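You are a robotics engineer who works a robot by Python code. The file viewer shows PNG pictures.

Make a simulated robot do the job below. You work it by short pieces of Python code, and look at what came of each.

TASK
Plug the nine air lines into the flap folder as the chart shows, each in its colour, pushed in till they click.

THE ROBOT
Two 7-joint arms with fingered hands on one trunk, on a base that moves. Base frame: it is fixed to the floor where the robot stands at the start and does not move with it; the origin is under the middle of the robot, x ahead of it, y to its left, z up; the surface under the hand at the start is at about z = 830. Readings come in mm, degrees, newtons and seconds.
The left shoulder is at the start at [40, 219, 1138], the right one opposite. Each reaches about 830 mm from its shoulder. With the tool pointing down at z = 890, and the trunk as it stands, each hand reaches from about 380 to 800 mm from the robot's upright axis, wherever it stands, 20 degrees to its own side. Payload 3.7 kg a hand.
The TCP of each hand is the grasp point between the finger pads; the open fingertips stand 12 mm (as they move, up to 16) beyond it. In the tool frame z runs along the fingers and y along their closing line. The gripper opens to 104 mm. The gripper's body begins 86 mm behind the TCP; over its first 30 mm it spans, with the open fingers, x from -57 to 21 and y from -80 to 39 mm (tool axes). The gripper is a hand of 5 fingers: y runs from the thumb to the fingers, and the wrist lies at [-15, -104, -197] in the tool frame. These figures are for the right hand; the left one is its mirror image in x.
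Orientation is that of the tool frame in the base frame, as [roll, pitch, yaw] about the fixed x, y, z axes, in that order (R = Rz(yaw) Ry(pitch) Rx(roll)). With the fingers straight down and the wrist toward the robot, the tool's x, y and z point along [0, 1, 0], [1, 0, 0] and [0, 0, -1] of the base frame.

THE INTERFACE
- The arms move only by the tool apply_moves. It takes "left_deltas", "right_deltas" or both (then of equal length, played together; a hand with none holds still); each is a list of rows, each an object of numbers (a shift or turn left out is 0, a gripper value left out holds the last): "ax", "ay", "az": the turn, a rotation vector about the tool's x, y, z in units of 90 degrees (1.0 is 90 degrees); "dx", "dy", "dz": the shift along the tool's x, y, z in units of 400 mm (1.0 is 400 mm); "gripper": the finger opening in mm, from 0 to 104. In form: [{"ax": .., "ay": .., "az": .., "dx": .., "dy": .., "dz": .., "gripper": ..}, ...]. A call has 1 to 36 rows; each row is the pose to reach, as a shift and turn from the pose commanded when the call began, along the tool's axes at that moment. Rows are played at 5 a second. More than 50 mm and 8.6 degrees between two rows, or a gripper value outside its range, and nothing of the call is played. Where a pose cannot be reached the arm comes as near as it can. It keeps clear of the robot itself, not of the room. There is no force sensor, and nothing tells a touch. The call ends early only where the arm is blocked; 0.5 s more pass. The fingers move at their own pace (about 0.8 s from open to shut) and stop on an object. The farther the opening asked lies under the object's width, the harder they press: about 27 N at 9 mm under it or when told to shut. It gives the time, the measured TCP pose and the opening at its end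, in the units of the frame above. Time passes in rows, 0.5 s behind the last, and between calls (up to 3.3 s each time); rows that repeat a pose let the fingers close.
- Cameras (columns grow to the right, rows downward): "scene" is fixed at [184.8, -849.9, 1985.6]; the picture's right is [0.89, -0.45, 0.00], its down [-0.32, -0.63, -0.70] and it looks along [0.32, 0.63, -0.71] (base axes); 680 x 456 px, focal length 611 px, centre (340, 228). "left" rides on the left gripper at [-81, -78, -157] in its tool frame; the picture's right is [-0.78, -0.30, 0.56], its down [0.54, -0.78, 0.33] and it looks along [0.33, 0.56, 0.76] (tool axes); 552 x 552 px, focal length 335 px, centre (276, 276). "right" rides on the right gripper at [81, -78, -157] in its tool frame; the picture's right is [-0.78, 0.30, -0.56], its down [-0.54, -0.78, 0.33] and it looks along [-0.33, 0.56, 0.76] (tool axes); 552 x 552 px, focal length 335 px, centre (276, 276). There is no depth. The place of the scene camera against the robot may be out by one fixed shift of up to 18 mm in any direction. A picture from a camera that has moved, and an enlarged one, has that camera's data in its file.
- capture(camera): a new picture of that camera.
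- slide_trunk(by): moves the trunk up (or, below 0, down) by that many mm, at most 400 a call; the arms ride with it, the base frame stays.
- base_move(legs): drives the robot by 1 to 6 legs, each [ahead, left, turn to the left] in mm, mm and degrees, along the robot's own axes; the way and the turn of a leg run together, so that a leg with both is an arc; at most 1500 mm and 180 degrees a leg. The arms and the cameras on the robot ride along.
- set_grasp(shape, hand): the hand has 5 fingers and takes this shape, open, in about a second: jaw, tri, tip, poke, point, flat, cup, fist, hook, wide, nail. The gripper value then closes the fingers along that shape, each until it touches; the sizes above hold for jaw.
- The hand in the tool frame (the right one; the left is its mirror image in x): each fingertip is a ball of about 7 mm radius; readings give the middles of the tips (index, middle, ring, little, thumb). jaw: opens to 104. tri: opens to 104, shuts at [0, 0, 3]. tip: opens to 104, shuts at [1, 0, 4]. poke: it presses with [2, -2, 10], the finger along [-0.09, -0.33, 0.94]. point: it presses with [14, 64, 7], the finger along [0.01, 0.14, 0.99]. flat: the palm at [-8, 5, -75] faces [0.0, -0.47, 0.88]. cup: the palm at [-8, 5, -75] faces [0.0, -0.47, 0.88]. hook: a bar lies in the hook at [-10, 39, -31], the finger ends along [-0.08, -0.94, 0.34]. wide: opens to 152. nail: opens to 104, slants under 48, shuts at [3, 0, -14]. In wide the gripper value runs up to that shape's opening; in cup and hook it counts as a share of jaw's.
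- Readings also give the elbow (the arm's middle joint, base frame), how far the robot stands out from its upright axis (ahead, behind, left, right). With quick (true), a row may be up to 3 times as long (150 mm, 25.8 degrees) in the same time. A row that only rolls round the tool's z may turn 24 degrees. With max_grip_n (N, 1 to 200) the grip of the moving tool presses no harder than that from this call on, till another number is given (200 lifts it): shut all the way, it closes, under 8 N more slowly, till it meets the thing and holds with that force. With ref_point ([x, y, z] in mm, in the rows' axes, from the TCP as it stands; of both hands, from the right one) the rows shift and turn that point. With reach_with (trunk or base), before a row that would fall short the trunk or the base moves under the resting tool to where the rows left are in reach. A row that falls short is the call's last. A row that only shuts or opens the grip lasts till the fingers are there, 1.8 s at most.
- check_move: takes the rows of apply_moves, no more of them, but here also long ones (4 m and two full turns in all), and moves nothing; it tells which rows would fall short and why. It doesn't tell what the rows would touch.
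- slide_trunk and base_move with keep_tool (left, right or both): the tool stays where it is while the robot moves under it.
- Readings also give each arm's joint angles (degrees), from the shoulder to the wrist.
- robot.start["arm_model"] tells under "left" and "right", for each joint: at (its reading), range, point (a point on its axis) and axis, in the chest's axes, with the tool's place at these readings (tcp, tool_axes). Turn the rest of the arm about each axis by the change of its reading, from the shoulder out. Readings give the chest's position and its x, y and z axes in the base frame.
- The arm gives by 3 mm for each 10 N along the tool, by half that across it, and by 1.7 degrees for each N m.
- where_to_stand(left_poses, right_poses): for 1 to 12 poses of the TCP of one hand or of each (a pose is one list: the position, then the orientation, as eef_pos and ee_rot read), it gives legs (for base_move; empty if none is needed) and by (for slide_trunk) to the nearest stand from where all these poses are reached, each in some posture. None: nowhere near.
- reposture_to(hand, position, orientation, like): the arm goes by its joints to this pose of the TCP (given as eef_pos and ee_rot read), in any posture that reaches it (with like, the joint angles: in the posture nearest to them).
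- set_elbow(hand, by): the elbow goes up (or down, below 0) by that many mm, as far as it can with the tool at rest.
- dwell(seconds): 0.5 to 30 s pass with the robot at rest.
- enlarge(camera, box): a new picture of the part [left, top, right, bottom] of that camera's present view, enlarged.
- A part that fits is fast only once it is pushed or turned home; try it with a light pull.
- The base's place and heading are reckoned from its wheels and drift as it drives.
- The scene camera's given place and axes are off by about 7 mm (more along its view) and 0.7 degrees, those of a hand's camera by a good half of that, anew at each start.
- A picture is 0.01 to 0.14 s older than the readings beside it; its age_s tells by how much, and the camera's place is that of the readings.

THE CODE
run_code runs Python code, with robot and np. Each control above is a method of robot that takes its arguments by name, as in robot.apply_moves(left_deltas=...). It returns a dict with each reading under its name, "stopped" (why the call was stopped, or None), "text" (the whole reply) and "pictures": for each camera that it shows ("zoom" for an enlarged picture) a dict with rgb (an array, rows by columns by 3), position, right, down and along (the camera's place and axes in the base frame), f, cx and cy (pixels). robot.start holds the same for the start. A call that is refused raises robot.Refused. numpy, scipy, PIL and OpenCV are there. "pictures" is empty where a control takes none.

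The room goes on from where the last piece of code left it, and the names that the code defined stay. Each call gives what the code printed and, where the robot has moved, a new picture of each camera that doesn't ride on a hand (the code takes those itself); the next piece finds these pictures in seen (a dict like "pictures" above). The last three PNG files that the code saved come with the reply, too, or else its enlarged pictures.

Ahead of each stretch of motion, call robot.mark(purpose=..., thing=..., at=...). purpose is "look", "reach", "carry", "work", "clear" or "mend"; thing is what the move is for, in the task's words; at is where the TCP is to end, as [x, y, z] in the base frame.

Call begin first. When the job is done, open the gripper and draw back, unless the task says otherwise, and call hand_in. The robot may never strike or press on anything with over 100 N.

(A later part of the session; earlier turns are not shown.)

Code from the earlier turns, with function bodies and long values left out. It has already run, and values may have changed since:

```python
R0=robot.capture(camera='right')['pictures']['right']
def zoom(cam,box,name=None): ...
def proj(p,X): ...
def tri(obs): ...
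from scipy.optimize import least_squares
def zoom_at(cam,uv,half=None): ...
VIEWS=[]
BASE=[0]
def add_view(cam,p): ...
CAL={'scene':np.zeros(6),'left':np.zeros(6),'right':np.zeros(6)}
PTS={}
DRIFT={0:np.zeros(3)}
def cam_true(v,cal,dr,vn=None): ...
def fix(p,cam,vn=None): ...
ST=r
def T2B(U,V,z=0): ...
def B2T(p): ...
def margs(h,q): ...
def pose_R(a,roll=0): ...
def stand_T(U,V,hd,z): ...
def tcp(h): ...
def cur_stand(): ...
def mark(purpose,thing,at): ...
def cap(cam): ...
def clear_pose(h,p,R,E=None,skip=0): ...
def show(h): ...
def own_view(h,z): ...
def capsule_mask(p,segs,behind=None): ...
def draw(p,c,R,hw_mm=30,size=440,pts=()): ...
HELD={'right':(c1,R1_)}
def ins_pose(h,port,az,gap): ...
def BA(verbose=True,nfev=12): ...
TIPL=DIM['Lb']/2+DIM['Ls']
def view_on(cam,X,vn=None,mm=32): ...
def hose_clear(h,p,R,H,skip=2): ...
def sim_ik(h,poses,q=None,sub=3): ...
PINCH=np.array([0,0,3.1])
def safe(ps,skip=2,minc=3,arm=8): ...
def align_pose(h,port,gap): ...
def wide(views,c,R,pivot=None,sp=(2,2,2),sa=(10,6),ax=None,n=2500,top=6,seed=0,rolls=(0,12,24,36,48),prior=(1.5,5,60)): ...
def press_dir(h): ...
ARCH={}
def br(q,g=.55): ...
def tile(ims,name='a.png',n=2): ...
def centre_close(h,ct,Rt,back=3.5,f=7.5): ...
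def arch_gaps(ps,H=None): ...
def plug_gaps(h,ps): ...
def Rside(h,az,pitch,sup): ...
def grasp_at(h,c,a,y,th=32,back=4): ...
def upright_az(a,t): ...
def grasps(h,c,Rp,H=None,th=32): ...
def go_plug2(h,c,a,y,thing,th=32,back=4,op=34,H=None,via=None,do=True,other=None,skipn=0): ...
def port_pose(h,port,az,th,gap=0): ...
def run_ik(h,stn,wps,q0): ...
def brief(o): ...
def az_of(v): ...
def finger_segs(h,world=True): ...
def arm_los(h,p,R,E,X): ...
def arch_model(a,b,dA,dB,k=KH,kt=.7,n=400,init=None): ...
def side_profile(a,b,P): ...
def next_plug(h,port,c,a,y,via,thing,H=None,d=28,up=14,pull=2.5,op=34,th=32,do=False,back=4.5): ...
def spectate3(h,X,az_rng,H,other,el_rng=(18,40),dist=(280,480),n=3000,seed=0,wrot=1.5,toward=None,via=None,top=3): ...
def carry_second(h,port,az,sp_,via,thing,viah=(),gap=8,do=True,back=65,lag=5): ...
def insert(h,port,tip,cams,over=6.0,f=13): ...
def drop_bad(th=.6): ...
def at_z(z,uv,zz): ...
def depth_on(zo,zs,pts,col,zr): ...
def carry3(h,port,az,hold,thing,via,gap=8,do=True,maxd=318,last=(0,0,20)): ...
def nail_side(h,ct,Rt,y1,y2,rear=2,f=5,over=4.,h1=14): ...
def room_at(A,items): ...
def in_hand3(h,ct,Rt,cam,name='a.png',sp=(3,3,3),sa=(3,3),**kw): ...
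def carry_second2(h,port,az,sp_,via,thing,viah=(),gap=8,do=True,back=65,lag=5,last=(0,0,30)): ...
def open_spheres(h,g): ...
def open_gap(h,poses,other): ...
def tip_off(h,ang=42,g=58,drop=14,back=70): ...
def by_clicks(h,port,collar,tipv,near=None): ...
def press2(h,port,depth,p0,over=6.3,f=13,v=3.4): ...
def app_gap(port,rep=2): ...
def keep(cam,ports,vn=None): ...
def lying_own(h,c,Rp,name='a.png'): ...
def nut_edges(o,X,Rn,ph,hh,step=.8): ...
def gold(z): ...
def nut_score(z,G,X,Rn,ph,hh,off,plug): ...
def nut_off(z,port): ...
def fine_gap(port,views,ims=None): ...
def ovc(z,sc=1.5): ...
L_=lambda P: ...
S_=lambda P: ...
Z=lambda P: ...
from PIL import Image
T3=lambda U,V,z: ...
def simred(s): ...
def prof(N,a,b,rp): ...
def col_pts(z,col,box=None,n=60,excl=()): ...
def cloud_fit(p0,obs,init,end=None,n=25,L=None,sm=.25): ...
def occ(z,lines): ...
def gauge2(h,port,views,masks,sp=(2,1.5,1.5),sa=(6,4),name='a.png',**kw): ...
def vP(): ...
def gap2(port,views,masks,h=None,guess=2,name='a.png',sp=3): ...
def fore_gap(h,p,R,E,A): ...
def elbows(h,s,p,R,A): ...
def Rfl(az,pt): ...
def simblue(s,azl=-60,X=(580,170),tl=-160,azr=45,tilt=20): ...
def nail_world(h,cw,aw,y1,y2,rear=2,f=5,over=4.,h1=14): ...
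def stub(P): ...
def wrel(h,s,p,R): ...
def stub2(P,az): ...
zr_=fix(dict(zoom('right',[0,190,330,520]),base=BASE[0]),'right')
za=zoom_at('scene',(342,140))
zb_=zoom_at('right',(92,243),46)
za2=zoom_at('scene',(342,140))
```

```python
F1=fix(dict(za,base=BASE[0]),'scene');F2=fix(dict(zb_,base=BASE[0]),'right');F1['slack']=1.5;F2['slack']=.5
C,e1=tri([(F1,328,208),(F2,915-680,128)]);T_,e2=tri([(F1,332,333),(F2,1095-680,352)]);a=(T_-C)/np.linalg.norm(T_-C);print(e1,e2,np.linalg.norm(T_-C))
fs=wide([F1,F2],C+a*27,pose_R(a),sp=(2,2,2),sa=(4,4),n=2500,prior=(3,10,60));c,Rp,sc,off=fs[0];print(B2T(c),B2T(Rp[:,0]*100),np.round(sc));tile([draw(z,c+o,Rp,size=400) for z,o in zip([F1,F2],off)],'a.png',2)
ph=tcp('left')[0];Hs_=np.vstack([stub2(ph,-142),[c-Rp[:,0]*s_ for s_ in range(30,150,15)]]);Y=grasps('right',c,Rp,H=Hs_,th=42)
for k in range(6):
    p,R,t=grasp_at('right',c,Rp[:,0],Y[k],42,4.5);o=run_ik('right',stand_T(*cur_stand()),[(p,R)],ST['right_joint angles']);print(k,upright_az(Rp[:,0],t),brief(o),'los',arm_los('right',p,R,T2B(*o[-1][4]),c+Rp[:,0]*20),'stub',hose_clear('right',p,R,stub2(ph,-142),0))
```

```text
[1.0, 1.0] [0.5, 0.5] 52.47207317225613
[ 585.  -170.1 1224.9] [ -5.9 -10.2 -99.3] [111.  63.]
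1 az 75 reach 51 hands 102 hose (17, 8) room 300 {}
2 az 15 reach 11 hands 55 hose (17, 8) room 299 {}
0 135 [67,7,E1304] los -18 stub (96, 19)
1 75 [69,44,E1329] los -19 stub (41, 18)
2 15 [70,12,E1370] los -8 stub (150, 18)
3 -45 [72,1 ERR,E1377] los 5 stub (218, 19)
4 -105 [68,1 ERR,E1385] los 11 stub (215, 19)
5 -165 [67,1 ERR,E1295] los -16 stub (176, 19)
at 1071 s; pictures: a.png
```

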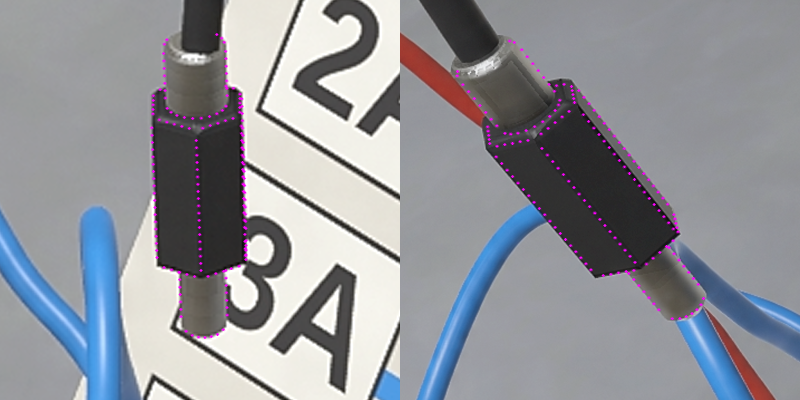

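```python
pg,Rg,ps=go_plug2('right',c,Rp[:,0],Y[1],'black line 4B-L2',th=42,back=4.5,H=Hs_)
def own_fit(h,ct,Rt,sp=(3,3,3),sa=(3,3),name='a.png',n=3600,half=60,rolls=(0,-10,10)):
    zo=own_view(h,zoom_at(h,proj(own_view(h,R0),ct),half));zo['slack']=.15;zo['mask']=capsule_mask(zo,finger_segs(h,False),ct)
    fs=wide([zo],ct,Rt,sp=sp,sa=sa,rolls=rolls,n=n);c1,R1=fs[0][:2];a=R1[:,0];n_=np.cross(a,[0,1,0]);n_/=np.linalg.norm(n_);d=c1-PINCH;sg=1 if h=='right' else -1
    print('own',c1.round(1),np.round(fs[0][2]),'theta',round(np.degrees(np.arctan2(-a[0]*sg,a[2])),1),'ay',round(np.degrees(a[1]),1),'back',round(d@a,1),'off',round(d@n_,1),'roll',round(np.degrees(np.arctan2(R1[1,2],R1[1,1]))%60,1),'others',[(f[0].round(1).tolist(),round(f[2][0])) for f in fs[1:3]])
    if name: tile([draw(dict(zo,rgb=np.asarray(br(zo,.6))),c1,R1,size=600)],name,1)
    return c1,R1,zo
p,R=tcp('right');ct,Rt,zo=own_fit('right',R.T@(c-p),R.T@Rp,name='b.png');ct,Rt,zo=own_fit('right',ct,Rt)
```

```text
right 12 rows {'table': 408, 'board': 354, 'chart': 372, 'wall': 438, 'plugs': 307} arm 404 q [115.  38. -95.  92.  87. -57.  82.] elbow [ 252. -470. 1329.] margin 42 max j2 69
hands 101 {} [163, 135, 93, 58, 34, 29, 40, 40, 31, 24, 19, 17]
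right t 1077.7 tcp [ 585.4 -169.7 1232.2] gap 32.3 q [115.  39. -94.  93.  87. -58.  82.] elbow [ 252.1 -469.4 1329. ] chest z 1220.5
   err [0.5 1.7 0.4] [ 0.1 -0.1  0. ]
own [-3.1 -4.8 -1.3] [84.] theta 41.2 ay 0.9 back -1.4 off 5.2 roll 1.4 others [([-3.7, -4.3, -0.3], 83), ([-4.9, -3.5, 1.7], 76)]
own [-2.7 -5.1 -1.9] [86.] theta 41.0 ay 1.1 back -2.1 off 5.4 roll 1.3 others [([-2.3, -5.4, -2.6], 86), ([-3.1, -4.8, -1.3], 85)]
at 1078 s; pictures: scene, b.png, a.png
```

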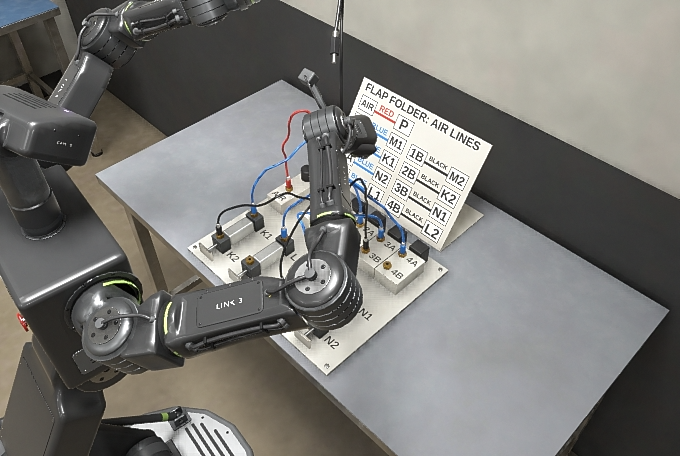

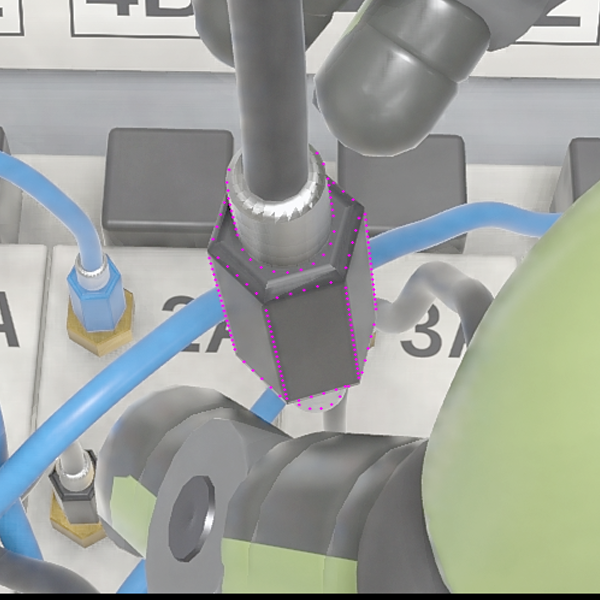

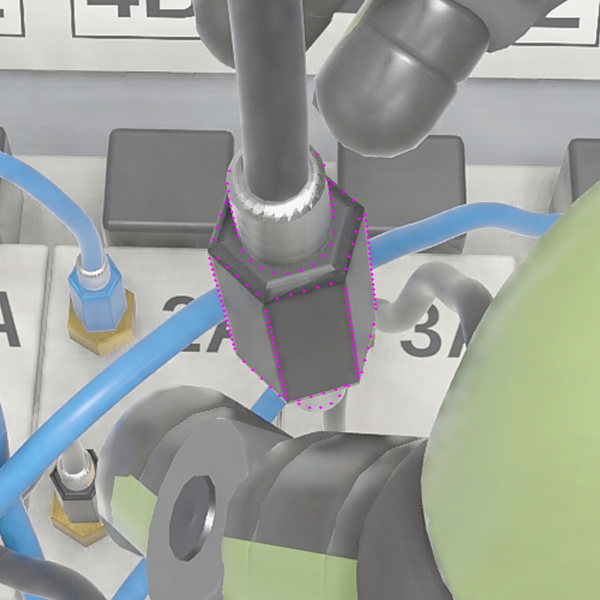

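```python
import inspect
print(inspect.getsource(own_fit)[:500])
print(ct,Rt[:,0],PINCH);show('right');show('left')
c1,R1,zo=own_fit('right',ct,Rt)
il=cap('left');ir=cap('right')
tile([il['rgb'],ir['rgb']],'b.png',2)
```

```text
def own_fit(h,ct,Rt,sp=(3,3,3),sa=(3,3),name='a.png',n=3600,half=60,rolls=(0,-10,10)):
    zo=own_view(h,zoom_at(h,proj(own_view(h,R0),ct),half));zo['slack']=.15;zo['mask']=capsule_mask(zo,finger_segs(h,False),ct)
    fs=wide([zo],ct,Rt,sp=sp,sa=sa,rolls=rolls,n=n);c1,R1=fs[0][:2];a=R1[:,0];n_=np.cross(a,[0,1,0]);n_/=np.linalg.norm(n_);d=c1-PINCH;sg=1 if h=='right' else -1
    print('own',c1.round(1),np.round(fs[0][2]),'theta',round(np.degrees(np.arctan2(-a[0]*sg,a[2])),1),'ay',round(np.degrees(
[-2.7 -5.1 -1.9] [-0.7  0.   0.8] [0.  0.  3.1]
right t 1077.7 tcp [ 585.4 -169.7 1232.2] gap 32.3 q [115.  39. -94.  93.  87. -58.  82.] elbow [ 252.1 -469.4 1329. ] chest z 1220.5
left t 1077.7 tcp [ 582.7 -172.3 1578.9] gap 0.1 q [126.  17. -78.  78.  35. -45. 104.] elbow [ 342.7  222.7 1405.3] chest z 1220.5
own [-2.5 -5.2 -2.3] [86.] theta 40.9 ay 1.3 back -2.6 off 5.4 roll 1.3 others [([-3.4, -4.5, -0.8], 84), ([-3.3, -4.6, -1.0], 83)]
at 1078 s; pictures: a.png, b.png
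```

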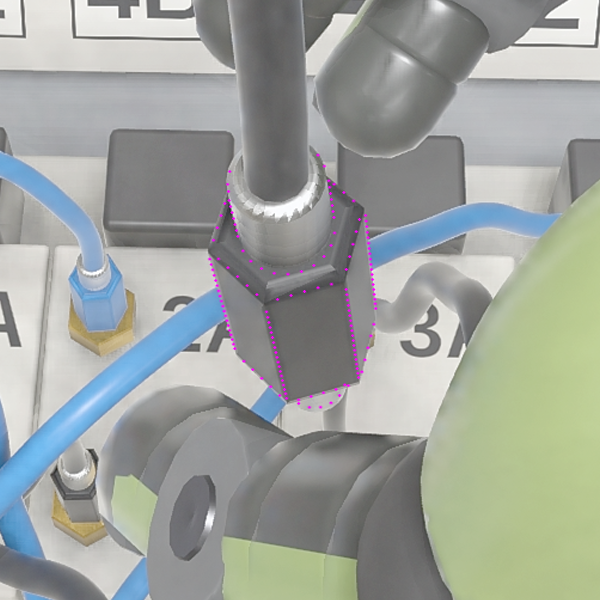

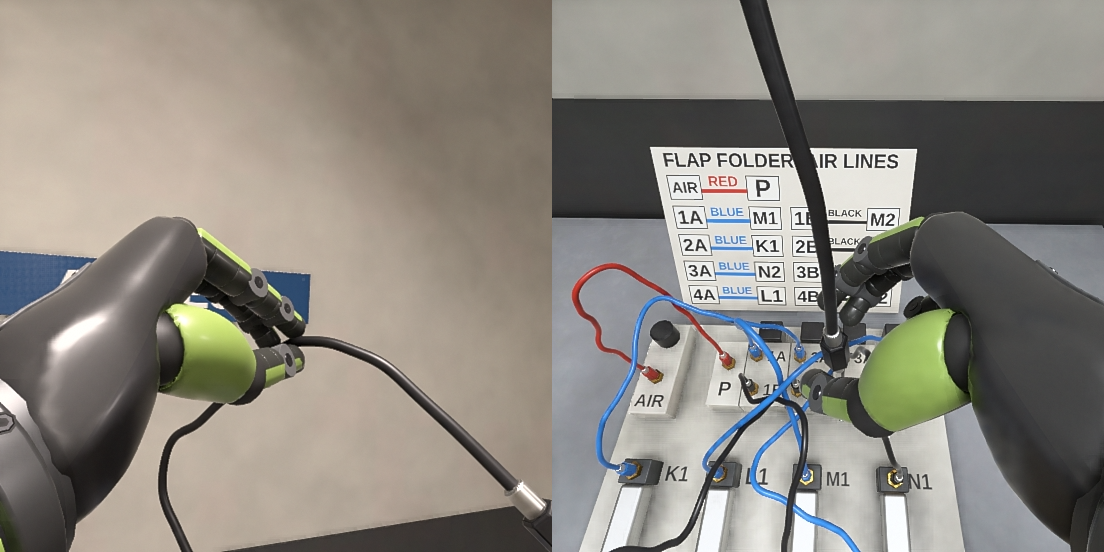

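```python
u=c1-zo['position'];u/=np.linalg.norm(u);ct=c1+2.0*u;Rt=R1;print(ct)
mark('reach','black air line 4B-L2, lower plug',tcp('right')[0])
c,Rp=centre_close('right',ct,Rt,back=4.5)
p,R=tcp('right');ct=R.T@(c-p);Rt=R.T@Rp
c1,R1,zo=own_fit('right',ct,Rt)
```

```text
[-3.4 -4.5 -0.7]
right t 1079.7 tcp [ 580.5 -173.7 1236.9] gap 8.6 q [115.  40. -93.  94.  88. -58.  82.] elbow [ 245.7 -472.  1329.1] chest z 1220.5
[9.3, 9.9, 3.3] [-8.5, 10.5, 3.8] [1.0, -11.3, 2.5]
own [-1.2 -0.5  3.1] [47.] theta 34.2 ay 1.2 back 0.7 off 1.0 roll 52.6 others [([-2.3, -0.1, 4.8], 44), ([-3.7, 1.6, 7.4], 43)]
at 1080 s; pictures: scene, a.png
```

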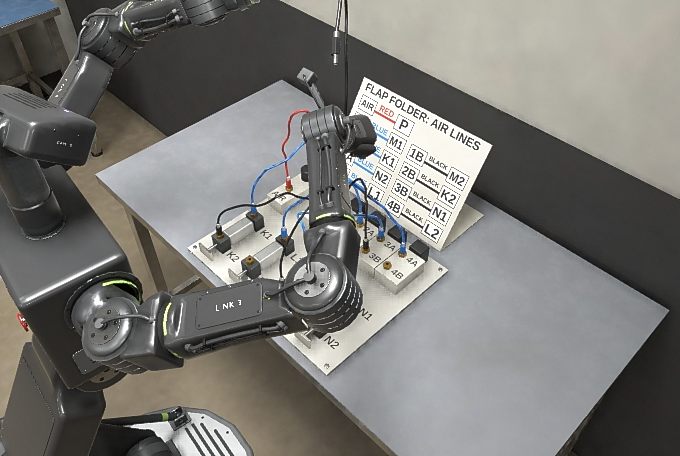

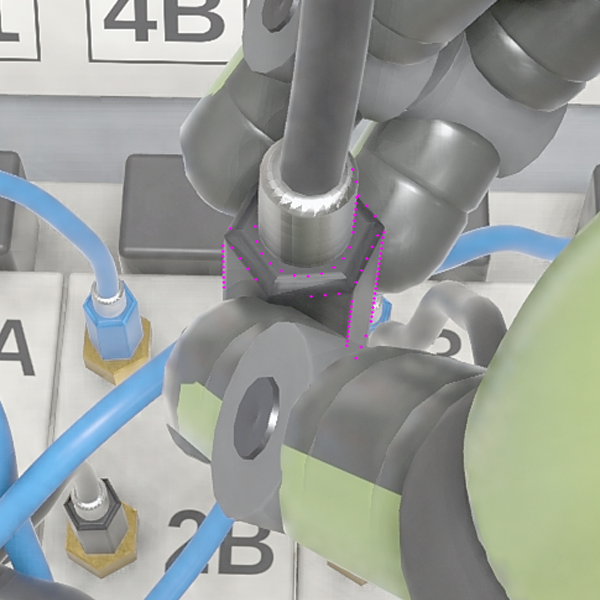

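```python
HELD['right']=(c1.copy(),R1.copy())
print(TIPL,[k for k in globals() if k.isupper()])
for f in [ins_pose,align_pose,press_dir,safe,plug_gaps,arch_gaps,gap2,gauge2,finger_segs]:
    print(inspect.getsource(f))
```

```text
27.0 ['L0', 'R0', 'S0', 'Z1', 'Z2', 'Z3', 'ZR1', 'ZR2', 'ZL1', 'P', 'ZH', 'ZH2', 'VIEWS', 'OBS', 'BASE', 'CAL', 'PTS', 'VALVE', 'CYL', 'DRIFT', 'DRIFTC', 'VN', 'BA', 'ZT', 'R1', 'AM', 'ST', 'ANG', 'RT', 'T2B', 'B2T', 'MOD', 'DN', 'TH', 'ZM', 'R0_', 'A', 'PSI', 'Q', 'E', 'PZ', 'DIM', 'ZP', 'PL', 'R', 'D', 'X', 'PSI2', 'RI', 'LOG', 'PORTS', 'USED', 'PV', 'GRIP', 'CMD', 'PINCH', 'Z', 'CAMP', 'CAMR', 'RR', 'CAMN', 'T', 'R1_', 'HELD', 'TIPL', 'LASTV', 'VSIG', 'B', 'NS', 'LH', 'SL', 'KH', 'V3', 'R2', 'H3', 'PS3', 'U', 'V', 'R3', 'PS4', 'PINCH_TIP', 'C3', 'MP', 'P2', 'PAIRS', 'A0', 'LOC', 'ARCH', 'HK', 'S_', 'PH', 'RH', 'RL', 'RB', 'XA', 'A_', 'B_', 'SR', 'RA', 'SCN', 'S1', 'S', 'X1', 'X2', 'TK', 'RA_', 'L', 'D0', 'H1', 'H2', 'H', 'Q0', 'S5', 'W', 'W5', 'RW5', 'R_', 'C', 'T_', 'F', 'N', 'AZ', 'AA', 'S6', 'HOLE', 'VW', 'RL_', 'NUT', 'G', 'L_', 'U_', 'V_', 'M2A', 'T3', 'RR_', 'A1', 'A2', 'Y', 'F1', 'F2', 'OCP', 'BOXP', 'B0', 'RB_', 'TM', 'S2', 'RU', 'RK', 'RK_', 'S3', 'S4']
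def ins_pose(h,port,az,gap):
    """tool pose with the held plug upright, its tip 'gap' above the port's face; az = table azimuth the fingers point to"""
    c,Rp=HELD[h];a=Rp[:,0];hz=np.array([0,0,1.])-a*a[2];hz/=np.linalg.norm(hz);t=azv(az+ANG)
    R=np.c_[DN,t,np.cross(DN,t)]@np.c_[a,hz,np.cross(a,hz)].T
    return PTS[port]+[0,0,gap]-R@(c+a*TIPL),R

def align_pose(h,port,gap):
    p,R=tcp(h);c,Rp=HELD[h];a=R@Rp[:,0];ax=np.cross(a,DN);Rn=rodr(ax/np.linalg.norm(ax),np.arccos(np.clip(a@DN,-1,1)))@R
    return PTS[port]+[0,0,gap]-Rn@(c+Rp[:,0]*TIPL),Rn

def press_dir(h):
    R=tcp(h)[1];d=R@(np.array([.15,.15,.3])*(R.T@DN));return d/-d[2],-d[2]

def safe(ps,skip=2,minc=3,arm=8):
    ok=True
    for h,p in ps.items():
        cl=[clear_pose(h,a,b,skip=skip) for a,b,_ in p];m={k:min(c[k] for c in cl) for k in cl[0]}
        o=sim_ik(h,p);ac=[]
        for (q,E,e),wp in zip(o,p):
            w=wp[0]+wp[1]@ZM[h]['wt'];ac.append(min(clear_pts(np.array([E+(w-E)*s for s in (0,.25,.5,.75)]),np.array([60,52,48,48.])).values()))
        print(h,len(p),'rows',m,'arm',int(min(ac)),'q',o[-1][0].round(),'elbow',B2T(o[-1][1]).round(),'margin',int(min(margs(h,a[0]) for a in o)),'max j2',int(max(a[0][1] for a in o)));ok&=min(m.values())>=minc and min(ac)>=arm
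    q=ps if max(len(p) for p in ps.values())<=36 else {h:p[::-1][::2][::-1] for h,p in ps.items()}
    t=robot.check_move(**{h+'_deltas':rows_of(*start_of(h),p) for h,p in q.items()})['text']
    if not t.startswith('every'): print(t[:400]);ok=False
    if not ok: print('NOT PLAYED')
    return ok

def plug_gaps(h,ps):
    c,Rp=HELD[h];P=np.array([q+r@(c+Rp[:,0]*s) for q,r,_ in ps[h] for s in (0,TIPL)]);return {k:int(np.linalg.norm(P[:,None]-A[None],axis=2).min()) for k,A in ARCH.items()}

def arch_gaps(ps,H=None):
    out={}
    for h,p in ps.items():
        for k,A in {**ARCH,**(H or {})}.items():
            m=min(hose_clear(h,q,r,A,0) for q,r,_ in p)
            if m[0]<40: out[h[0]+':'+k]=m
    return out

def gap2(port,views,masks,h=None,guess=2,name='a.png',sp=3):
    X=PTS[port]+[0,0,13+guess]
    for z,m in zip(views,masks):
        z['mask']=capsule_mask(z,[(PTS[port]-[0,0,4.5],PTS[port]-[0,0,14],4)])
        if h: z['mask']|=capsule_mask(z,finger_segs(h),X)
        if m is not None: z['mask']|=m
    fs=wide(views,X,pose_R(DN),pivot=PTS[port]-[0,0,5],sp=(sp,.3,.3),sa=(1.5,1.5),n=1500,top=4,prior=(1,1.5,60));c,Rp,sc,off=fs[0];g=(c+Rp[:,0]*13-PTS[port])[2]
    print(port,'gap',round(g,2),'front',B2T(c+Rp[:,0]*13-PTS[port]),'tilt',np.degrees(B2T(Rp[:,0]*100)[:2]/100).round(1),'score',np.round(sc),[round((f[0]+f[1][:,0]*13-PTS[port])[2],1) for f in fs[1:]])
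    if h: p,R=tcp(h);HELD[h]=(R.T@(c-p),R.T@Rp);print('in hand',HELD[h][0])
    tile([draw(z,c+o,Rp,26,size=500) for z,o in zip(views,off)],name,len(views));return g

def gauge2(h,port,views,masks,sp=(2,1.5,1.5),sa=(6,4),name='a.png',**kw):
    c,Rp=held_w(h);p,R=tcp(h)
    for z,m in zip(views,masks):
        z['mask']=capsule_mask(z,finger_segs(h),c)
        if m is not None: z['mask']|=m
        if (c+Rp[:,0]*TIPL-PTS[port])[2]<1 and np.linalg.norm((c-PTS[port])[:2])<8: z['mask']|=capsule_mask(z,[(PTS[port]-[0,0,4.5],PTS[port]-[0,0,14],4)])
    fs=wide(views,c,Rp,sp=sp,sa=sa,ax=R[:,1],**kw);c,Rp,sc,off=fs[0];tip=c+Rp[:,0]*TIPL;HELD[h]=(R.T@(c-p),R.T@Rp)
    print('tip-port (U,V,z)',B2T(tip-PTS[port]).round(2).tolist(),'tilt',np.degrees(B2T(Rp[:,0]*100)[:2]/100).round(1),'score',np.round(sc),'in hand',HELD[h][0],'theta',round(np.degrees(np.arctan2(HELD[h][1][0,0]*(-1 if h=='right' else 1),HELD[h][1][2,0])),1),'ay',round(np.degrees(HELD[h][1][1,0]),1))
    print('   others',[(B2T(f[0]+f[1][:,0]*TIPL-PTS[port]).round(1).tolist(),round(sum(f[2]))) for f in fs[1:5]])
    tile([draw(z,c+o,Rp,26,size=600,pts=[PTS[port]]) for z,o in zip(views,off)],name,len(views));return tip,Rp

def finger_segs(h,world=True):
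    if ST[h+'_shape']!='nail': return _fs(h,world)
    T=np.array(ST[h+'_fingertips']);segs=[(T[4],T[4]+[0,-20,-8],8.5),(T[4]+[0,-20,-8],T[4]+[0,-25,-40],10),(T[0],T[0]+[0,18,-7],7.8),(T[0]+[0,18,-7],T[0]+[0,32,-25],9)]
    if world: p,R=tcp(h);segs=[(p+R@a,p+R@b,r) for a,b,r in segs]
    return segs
at 1080 s; pictures: none, as the robot has not moved
```

```python
h='right'
for az in range(60,96,5):
    pI,RI=ins_pose(h,'4B',az,-14)
    cp=clear_pose(h,pI,RI,skip=2)
    o=sim_ik(h,[(pI+[0,0,100],RI,0),(pI+[0,0,50],RI,0),(pI,RI,0)])
    print(az,cp,{k:hose_clear(h,pI,RI,A,0) for k,A in ARCH.items() if hose_clear(h,pI,RI,A,0)[0]<40},o[-1][0].round(),margs(h,o[-1][0]),B2T(o[-1][1]).round())
print(B2T(tcp('right')[0]),B2T(tcp('left')[0]),np.linalg.norm(tcp('right')[0]-tcp('left')[0]))
for k in ('3B','4A','3A'): print(k,B2T(ARCH[k][::max(1,len(ARCH[k])//12)]).round().tolist() if False else [B2T(x).round().tolist() for x in ARCH[k][::max(1,len(ARCH[k])//12)]])
```

```text
60 {'table': 76, 'board': 25, 'chart': 155, 'wall': 379, 'plugs': 20} {'3B': (-4, 19), '4A': (24, 2)} [  80.   36. -106.   79.   40.  -34.  114.] 41.38561617667415 [ 277. -465. 1169.]
65 {'table': 76, 'board': 25, 'chart': 153, 'wall': 376, 'plugs': 17} {'3B': (0, 19), '4A': (21, 2)} [  80.   37. -105.   77.   46.  -29.  103.] 42.03009794288498 [ 275. -467. 1168.]
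70 {'table': 76, 'board': 26, 'chart': 152, 'wall': 373, 'plugs': 15} {'3B': (4, 19), '4A': (18, 3)} [  80.   37. -105.   75.   56.  -25.   90.] 42.07751867784762 [ 274. -468. 1168.]
75 {'table': 76, 'board': 27, 'chart': 150, 'wall': 371, 'plugs': 12} {'3B': (11, 19), '4A': (14, 3)} [  80.   37. -105.   72.   70.  -21.   73.] 42.28482923029017 [ 275. -467. 1167.]
80 {'table': 76, 'board': 27, 'chart': 148, 'wall': 369, 'plugs': 10} {'3B': (17, 19), '4A': (10, 3)} [  78.   37. -101.   68.   86.  -22.   52.] 45.704493100121866 [ 274. -465. 1160.]
85 {'table': 76, 'board': 27, 'chart': 147, 'wall': 368, 'plugs': 7} {'3B': (24, 19), '4A': (6, 3)} [ 75.  36. -95.  64.  98. -25.  32.] 51.88196090468489 [ 274. -462. 1148.]
90 {'table': 76, 'board': 27, 'chart': 146, 'wall': 367, 'plugs': 4} {'3B': (31, 19), '4A': (2, 3)} [ 72.  35. -89.  59. 106. -30.  17.] 57.41852709455032 [ 275. -455. 1137.]
95 {'table': 76, 'board': 27, 'chart': 145, 'wall': 366, 'plugs': 2} {'3B': (38, 19), '4A': (-1, 3)} [ 71.  33. -85.  54. 112. -36.   5.] 51.68033521759155 [ 280. -446. 1129.]
[ 580.5 -173.7 1236.9] [ 582.3 -172.7 1578.8] 341.9061567155524
3B [[537.0, -257.0, 919.0], [535.0, -254.0, 957.0], [536.0, -250.0, 994.0], [539.0, -241.0, 1031.0], [547.0, -229.0, 1066.0], [556.0, -218.0, 1102.0], [568.0, -210.0, 1137.0], [603.0, -203.0, 1141.0], [625.0, -202.0, 1112.0], [634.0, -198.0, 1075.0], [643.0, -194.0, 1038.0], [650.0, -190.0, 1001.0], [651.0, -188.0, 963.0], [652.0, -188.0, 925.0]]
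4A [[538.0, -17.0, 919.0], [544.0, -24.0, 954.0], [554.0, -37.0, 986.0], [565.0, -57.0, 1015.0], [577.0, -81.0, 1041.0], [588.0, -104.0, 1067.0], [602.0, -126.0, 1092.0], [624.0, -152.0, 1091.0], [647.0, -170.0, 1069.0], [665.0, -190.0, 1043.0], [680.0, -212.0, 1018.0], [691.0, -233.0, 991.0], [701.0, -250.0, 960.0], [706.0, -259.0, 925.0]]
3A [[427.0, -256.0, 919.0], [430.0, -243.0, 952.0], [448.0, -220.0, 974.0], [470.0, -195.0, 987.0], [489.0, -167.0, 1000.0], [503.0, -136.0, 1011.0], [518.0, -103.0, 1020.0], [548.0, -96.0, 1009.0], [576.0, -116.0, 1000.0], [603.0, -141.0, 997.0], [632.0, -161.0, 990.0], [662.0, -177.0, 978.0], [690.0, -186.0, 957.0], [706.0, -188.0, 924.0]]
at 1080 s; pictures: none, as the robot has not moved
```

```python
for haz in (-45,-52,-60):
    print('---',haz)
    ps=carry3('right','4B',76,(T3(640,-258,1232),Rside('left',haz,20,-55)),'black air line 4B-L2',[(T3(598,-255,1222),.25),(T3(625,-296,1150),.55),(T3(645,-290,1020),.9)],gap=8,do=False,maxd=360,last=(0,-6,24))
    print([B2T(a[0]).round().tolist() for a in ps['left']][::2])
```

```text
--- -45
right 22 rows {'table': 98, 'board': 48, 'chart': 160, 'wall': 370, 'plugs': 17} arm 170 q [  81.   38. -102.   73.   73.  -24.   69.] elbow [ 272. -472. 1174.] margin 44 max j2 48
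left 22 rows {'table': 327, 'board': 273, 'chart': 345, 'wall': 417, 'plugs': 225} arm 252 q [ 93.   6. -95.  84. -12. -62. 135.] elbow [ 403.  150. 1234.] margin 20 max j2 16
69 {'r:3B': (16, 19), 'r:4A': (15, 2)} {'3A': 89, '2B': 143, '1B': 110, '1A': 108, '3B': 59, '4A': 53, 'P': 260, '2A': 154} 341 311
[[583.0, -178.0, 1578.0], [588.0, -218.0, 1571.0], [597.0, -255.0, 1557.0], [611.0, -282.0, 1520.0], [622.0, -295.0, 1472.0], [629.0, -295.0, 1424.0], [635.0, -292.0, 1373.0], [637.0, -286.0, 1328.0], [639.0, -273.0, 1286.0], [641.0, -263.0, 1253.0], [640.0, -258.0, 1234.0]]
--- -52
right 22 rows {'table': 98, 'board': 48, 'chart': 160, 'wall': 370, 'plugs': 17} arm 170 q [  81.   38. -102.   73.   73.  -24.   69.] elbow [ 272. -472. 1174.] margin 44 max j2 48
left 22 rows {'table': 327, 'board': 273, 'chart': 338, 'wall': 413, 'plugs': 228} arm 238 q [ 89.  10. -91.  85. -16. -51. 134.] elbow [ 404.  170. 1216.] margin 22 max j2 16
72 {'r:3B': (16, 19), 'r:4A': (15, 2)} {'3A': 89, '2B': 143, '1B': 110, '1A': 108, '3B': 59, '4A': 53, 'P': 260, '2A': 154} 341 311
[[583.0, -178.0, 1578.0], [588.0, -218.0, 1571.0], [597.0, -255.0, 1557.0], [611.0, -282.0, 1520.0], [622.0, -295.0, 1472.0], [629.0, -295.0, 1424.0], [635.0, -292.0, 1373.0], [637.0, -286.0, 1328.0], [639.0, -273.0, 1286.0], [641.0, -263.0, 1253.0], [640.0, -258.0, 1234.0]]
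--- -60
right 22 rows {'table': 98, 'board': 48, 'chart': 160, 'wall': 370, 'plugs': 17} arm 170 q [  81.   38. -102.   73.   73.  -24.   69.] elbow [ 272. -472. 1174.] margin 44 max j2 48
left 22 rows {'table': 327, 'board': 274, 'chart': 330, 'wall': 403, 'plugs': 231} arm 219 q [ 84.  13. -83.  83. -19. -37. 130.] elbow [ 402.  186. 1191.] margin 23 max j2 16
75 {'r:3B': (16, 19), 'r:4A': (15, 2)} {'3A': 89, '2B': 143, '1B': 110, '1A': 108, '3B': 59, '4A': 53, 'P': 260, '2A': 154} 341 311
[[583.0, -178.0, 1578.0], [588.0, -218.0, 1571.0], [597.0, -255.0, 1557.0], [611.0, -282.0, 1520.0], [622.0, -295.0, 1472.0], [629.0, -295.0, 1424.0], [635.0, -292.0, 1373.0], [637.0, -286.0, 1328.0], [639.0, -273.0, 1286.0], [641.0, -263.0, 1253.0], [640.0, -258.0, 1234.0]]
at 1080 s; pictures: scene
```

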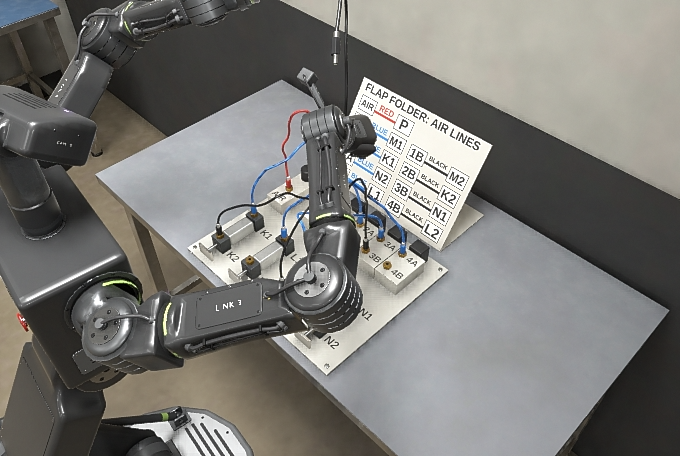

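```python
ps=carry3('right','4B',76,(T3(640,-258,1235),Rside('left',-52,20,-55)),'black air line 4B-L2',[(T3(598,-255,1222),.25),(T3(625,-296,1150),.55),(T3(645,-290,1020),.9)],gap=8,do=True,maxd=360,last=(0,-6,24))
ir=cap('right');il=cap('left');tile([ir['rgb'],il['rgb']],'b.png',2)
```

```text
right 22 rows {'table': 98, 'board': 48, 'chart': 160, 'wall': 370, 'plugs': 17} arm 170 q [  81.   38. -102.   73.   73.  -24.   69.] elbow [ 272. -472. 1174.] margin 44 max j2 48
left 22 rows {'table': 330, 'board': 276, 'chart': 339, 'wall': 413, 'plugs': 231} arm 240 q [ 89.  10. -90.  85. -15. -51. 133.] elbow [ 404.  170. 1218.] margin 22 max j2 16
74 {'r:3B': (16, 19), 'r:4A': (15, 2)} {'3A': 89, '2B': 143, '1B': 110, '1A': 108, '3B': 59, '4A': 53, 'P': 260, '2A': 154} 342 314
right t 1084.9 tcp [ 651.9 -262.8  922.4] gap 8.7 q [  82.   39. -103.   75.   72.  -24.   70.] elbow [ 268.1 -471.6 1176.6] chest z 1219.9
   err [-0.3 -1.9  1.6] [ 0.1  0.1 -0.3]
left t 1084.9 tcp [ 642.1 -260.3 1235.9] gap 0.1 q [ 90.  10. -91.  85. -15. -51. 134.] elbow [ 401.7  174.3 1219.6] chest z 1219.9
   err [ 2.1 -2.3  0.9] [ 0.  -0.2 -0.2]
[8.3, 10.6, 4.4] [-0.7, -11.9, 3.1] [-10.2, 4.2, 4.8] [-0.7, -10.7, 4.5]
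at 1085 s; pictures: scene, b.png
```

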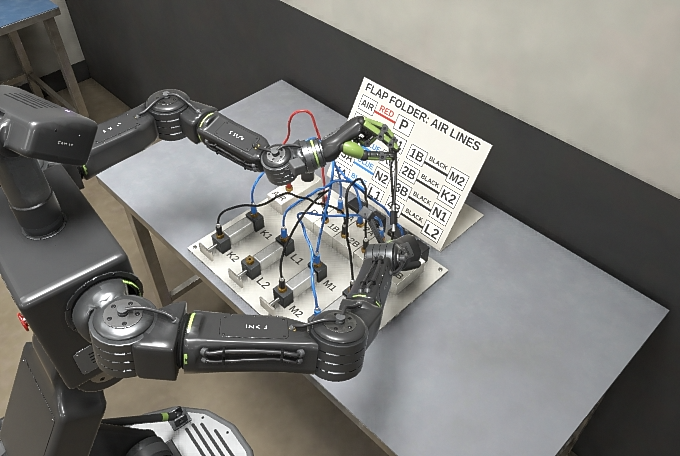

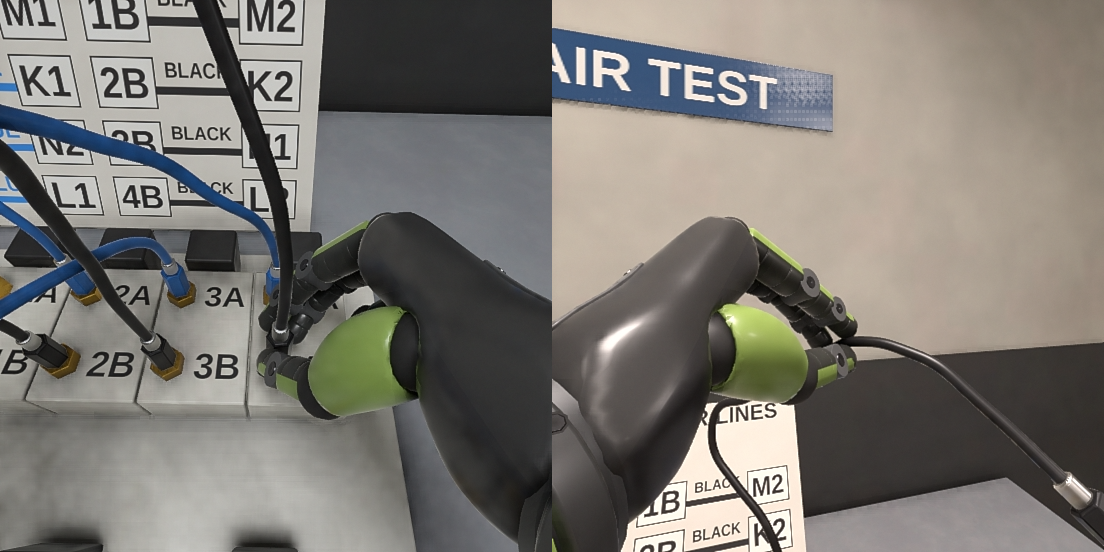

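```python
c1,R1,zo=own_fit('right',*HELD['right'],name='b.png',sp=(2,2,2))
print(ST['right_fingertips'])
```

```text
own [-1.2  1.6  3.4] [59.] theta 31.2 ay 9.8 back 1.1 off 0.9 roll 58.4 others [([-1.7, 1.8, 4.3], 57), ([-2.5, 0.1, 4.2], 55)]
[[8.3, 10.6, 4.4], [-8.5, 10.5, 3.8], [-25.0, -5.1, -64.8], [-37.7, -6.3, -70.1], [-0.7, -11.9, 3.1]]
at 1085 s; pictures: b.png
```

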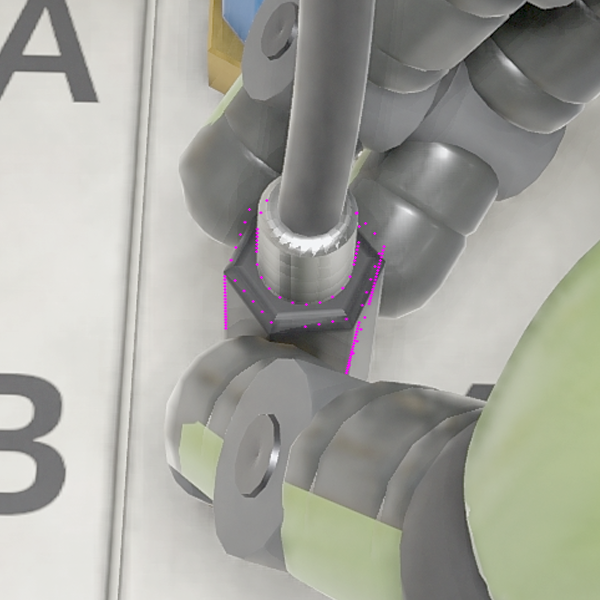

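```python
def nuts_seen(cam,ports,vn=None):
    full=cap(cam);pf=fix(full,cam,vn);out=[];ims=[]
    for n in ports:
        z=view_on(cam,PTS[n],vn,mm=24);d,s=nut_off(z,n);uv=proj(z,PTS[n]-[0,0,.85]);k=z['f']/335;out.append((n,d/k,s,proj(pf,PTS[n]-[0,0,.85])+d/k));print(n,(d/k).round(2),round(s,1),'mm/px',round((PTS[n]-pf['position'])@pf['along']/335,2))
        ims.append(np.asarray(br(z,.7)))
    return full,out,ims
full,out,ims=nuts_seen('right',['3B','2B','3A','2A','1A'])
tile(ims[:4],'a.png',2)
```

```text
3B [ 1.  -2.4] 20.7 mm/px 0.66
2B [ 1.5 -1.9] 23.1 mm/px 0.66
3A [ 0.6 -1.4] 20.0 mm/px 0.75
2A [ 1.1 -1.6] 11.0 mm/px 0.75
1A [ 1.5 -1.5] 10.8 mm/px 0.75
at 1085 s; pictures: a.png
```

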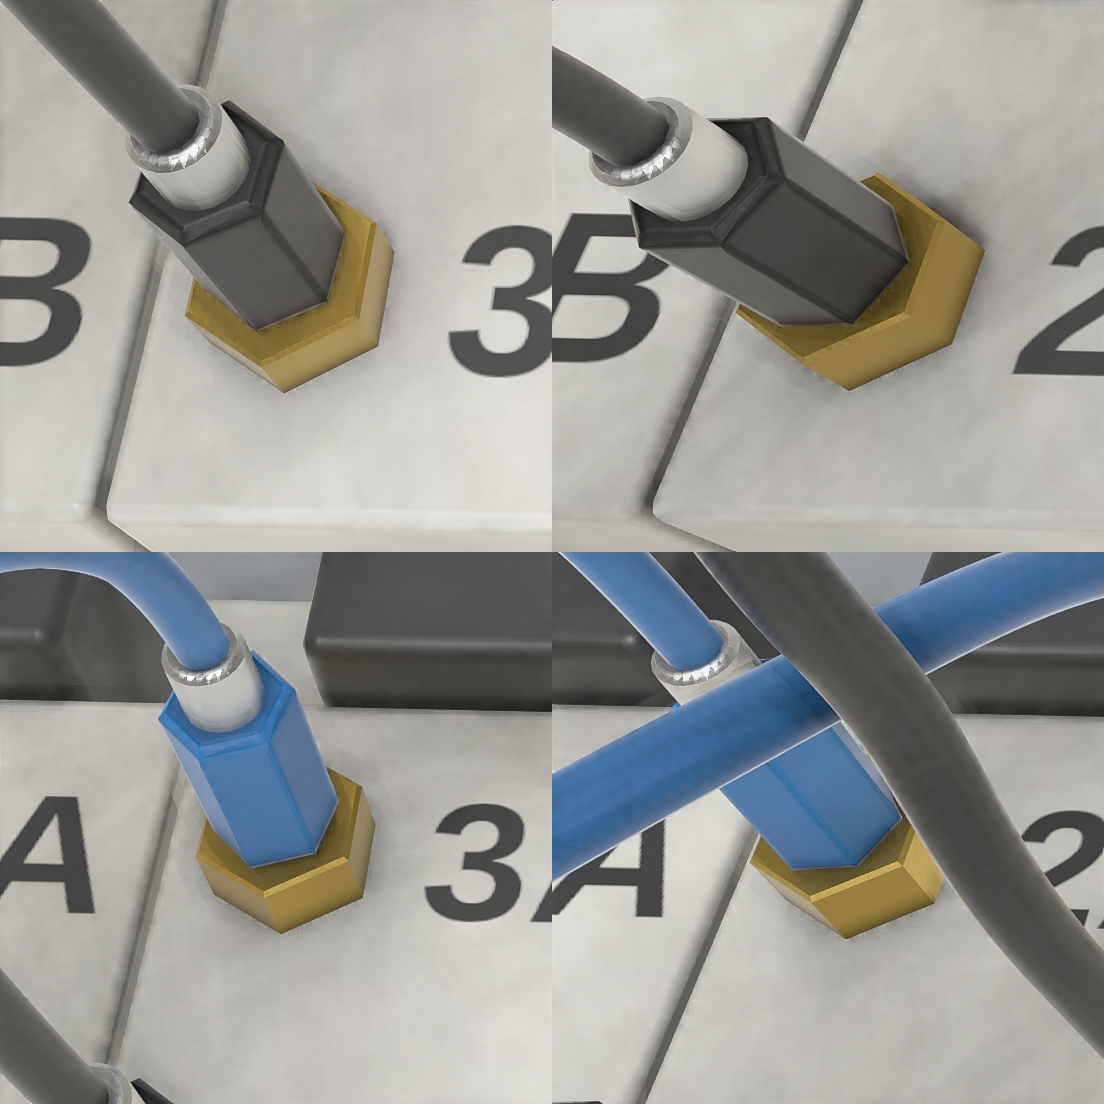

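```python
def port_seen(h,port,ports,w=None):
    full,out,ims=nuts_seen(h,ports);v=VIEWS[add_view(h,full)];VIEWS.pop();P=np.array([PTS[n]-[0,0,.85] for n,_,_,_ in out]);uv=np.array([o[3] for o in out]);sg=np.array([.25 if o[2]>16 else .5 if o[2]>9 else 3 for o in out])[:,None]
    def res(x):
        o,R=cam_true(v,CAL[h],DRIFT[v['base']],x);q=(P-o)@R
        return np.r_[((np.c_[276+v['f']*q[:,0]/q[:,2],276+v['f']*q[:,1]/q[:,2]]-uv)/sg).ravel(),x/np.array([1.2,1.2,1.2,.25,.25,.25])]
    s=least_squares(res,np.zeros(6),loss='soft_l1',f_scale=2);o,R=cam_true(v,CAL[h],DRIFT[v['base']],s.x);q=R.T@(PTS[port]-o);ov_=own_view(h,R0);Xt=ov_['position']+np.c_[ov_['right'],ov_['down'],ov_['along']]@q;p,Rt_=tcp(h);X=p+Rt_@Xt
    print('corr',s.x.round(2).tolist(),'res',s.fun[:-6].round(1).tolist(),'port shift (U,V,z)',B2T(X-PTS[port]).round(2).tolist());return X,s.x
Xp,vn=port_seen('right','4B',['3B','2B','3A','2A','1A'])
def tip_rel(h,c1,R1,Xp):
    p,R=tcp(h);tip=p+R@(c1+R1[:,0]*TIPL);a=R@R1[:,0];print('tip-port',(B2T((tip-Xp)*100)/100).round(2).tolist(),'tilt',np.degrees(B2T(a*1000)[:2]/1000).round(1));return tip
for sd in range(3):
    zo=own_view('right',zoom_at('right',proj(own_view('right',R0),c1)+[0,-10],46));zo['slack']=.15;zo['mask']=capsule_mask(zo,finger_segs('right',False),c1)
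    fs=wide([zo],c1,R1,sp=(2,1.5,1.5),sa=(3,3),rolls=(0,-6,6),n=3600,seed=sd)
    for f in fs[:3]:
        a=f[1][:,0];print(f[0].round(1),np.round(f[2]),round(np.degrees(np.arctan2(-a[0],a[2])),1),round(np.degrees(a[1]),1),end=' ');tip_rel('right',f[0],f[1],Xp)
tile([draw(dict(zo,rgb=np.asarray(br(zo,.6))),fs[0][0],fs[0][1],size=900)],'a.png',1)
```

```text
3B [ 1.  -2.4] 20.7 mm/px 0.66
2B [ 1.5 -1.9] 23.1 mm/px 0.66
3A [ 0.5 -1.4] 20.0 mm/px 0.75
2A [ 1.2 -1.6] 11.0 mm/px 0.75
1A [ 1.4 -1.6] 10.9 mm/px 0.75
corr [-1.23, -0.19, 0.58, -0.03, 0.12, -0.06] res [-0.2, 1.0, -0.1, -0.5, 0.4, -0.7, -0.3, 0.1, 0.2, 0.5] port shift (U,V,z) [1.2, 0.1, 0.41]
[-2.   2.6  5. ] [59.] 30.2 13.7 tip-port [7.58, -2.24, 7.79] tilt [13.   0.4]
[-0.9  1.7  3. ] [56.] 30.3 13.6 tip-port [6.72, -2.26, 10.08] tilt [12.9  0.4]
[-1.8  0.5  3.2] [55.] 33.0 8.9 tip-port [2.88, -3.07, 9.03] tilt [ 7.6 -0.9]
[-2.   2.3  4.9] [57.] 30.6 12.5 tip-port [6.8, -2.22, 7.76] tilt [11.8  0.4]
[-1.9  2.1  4.6] [57.] 30.5 12.6 tip-port [6.63, -2.21, 8.14] tilt [11.9  0.4]
[-1.5  1.9  4. ] [57.] 30.6 12.5 tip-port [6.36, -2.22, 8.78] tilt [11.8  0.4]
[-2.4  2.4  5.5] [56.] 30.6 12.0 tip-port [6.57, -2.15, 6.97] tilt [11.3  0.5]
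[-2.2  2.3  5.2] [56.] 30.7 11.9 tip-port [6.52, -2.19, 7.33] tilt [11.2  0.4]
[-1.7  0.5  3.1] [55.] 33.0 8.8 tip-port [2.82, -3.05, 9.08] tilt [ 7.5 -0.9]
at 1085 s; pictures: a.png
```

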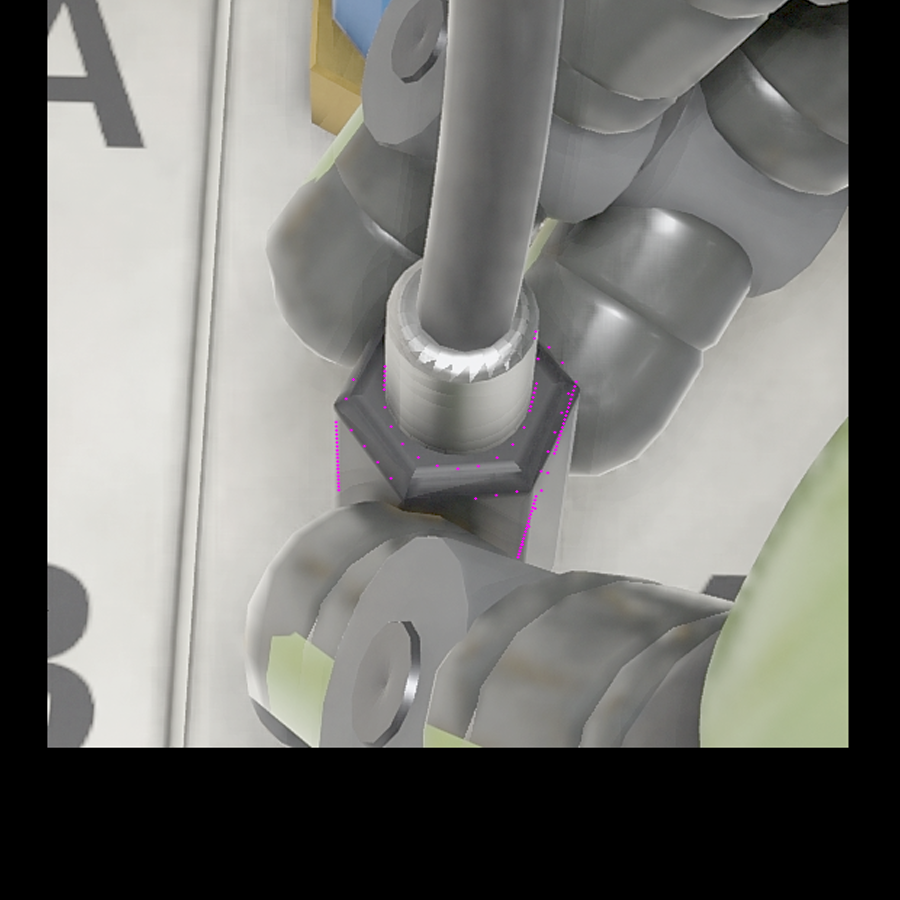

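```python
from PIL import ImageDraw
def grid_crop(z,box,k=4,g=.65,step=20,pts=(),curves=()):
    im=br(z,g);im=im if isinstance(im,Image.Image) else Image.fromarray(np.asarray(im));l,t,r,b=box;im=im.crop(box).resize(((r-l)*k,(b-t)*k),Image.BICUBIC);d=ImageDraw.Draw(im)
    for x in range((l//step+1)*step,r,step): d.line([((x-l)*k,0),((x-l)*k,8)],fill=(255,0,0));d.text(((x-l)*k+2,8),str(x),fill=(255,0,0))
    for y in range((t//step+1)*step,b,step): d.line([(0,(y-t)*k),(8,(y-t)*k)],fill=(255,0,0));d.text((10,(y-t)*k-4),str(y),fill=(255,0,0))
    for x in range((l//step+1)*step,r,step):
        for y in range((t//step+1)*step,b,step): d.point(((x-l)*k,(y-t)*k),fill=(255,0,0))
    for u,v in pts: d.ellipse([(u-l)*k-1.5,(v-t)*k-1.5,(u-l)*k+1.5,(v-t)*k+1.5],fill=(255,0,255))
    return im
zh=own_view('right',zoom_at('right',proj(own_view('right',R0),c1-R1[:,0]*13),46))
z3=view_on('right',PTS['3B']+[0,0,26],vn,mm=20)
print(zh['rgb'].shape,zh['f'],z3['f'])
grid_crop(zh,(150,130,400,400)).save('a.png');grid_crop(z3,(150,130,400,400)).save('b.png')
```

```text
(552, 552, 3) 2007.4 2007.4
at 1085 s; pictures: a.png, b.png
```

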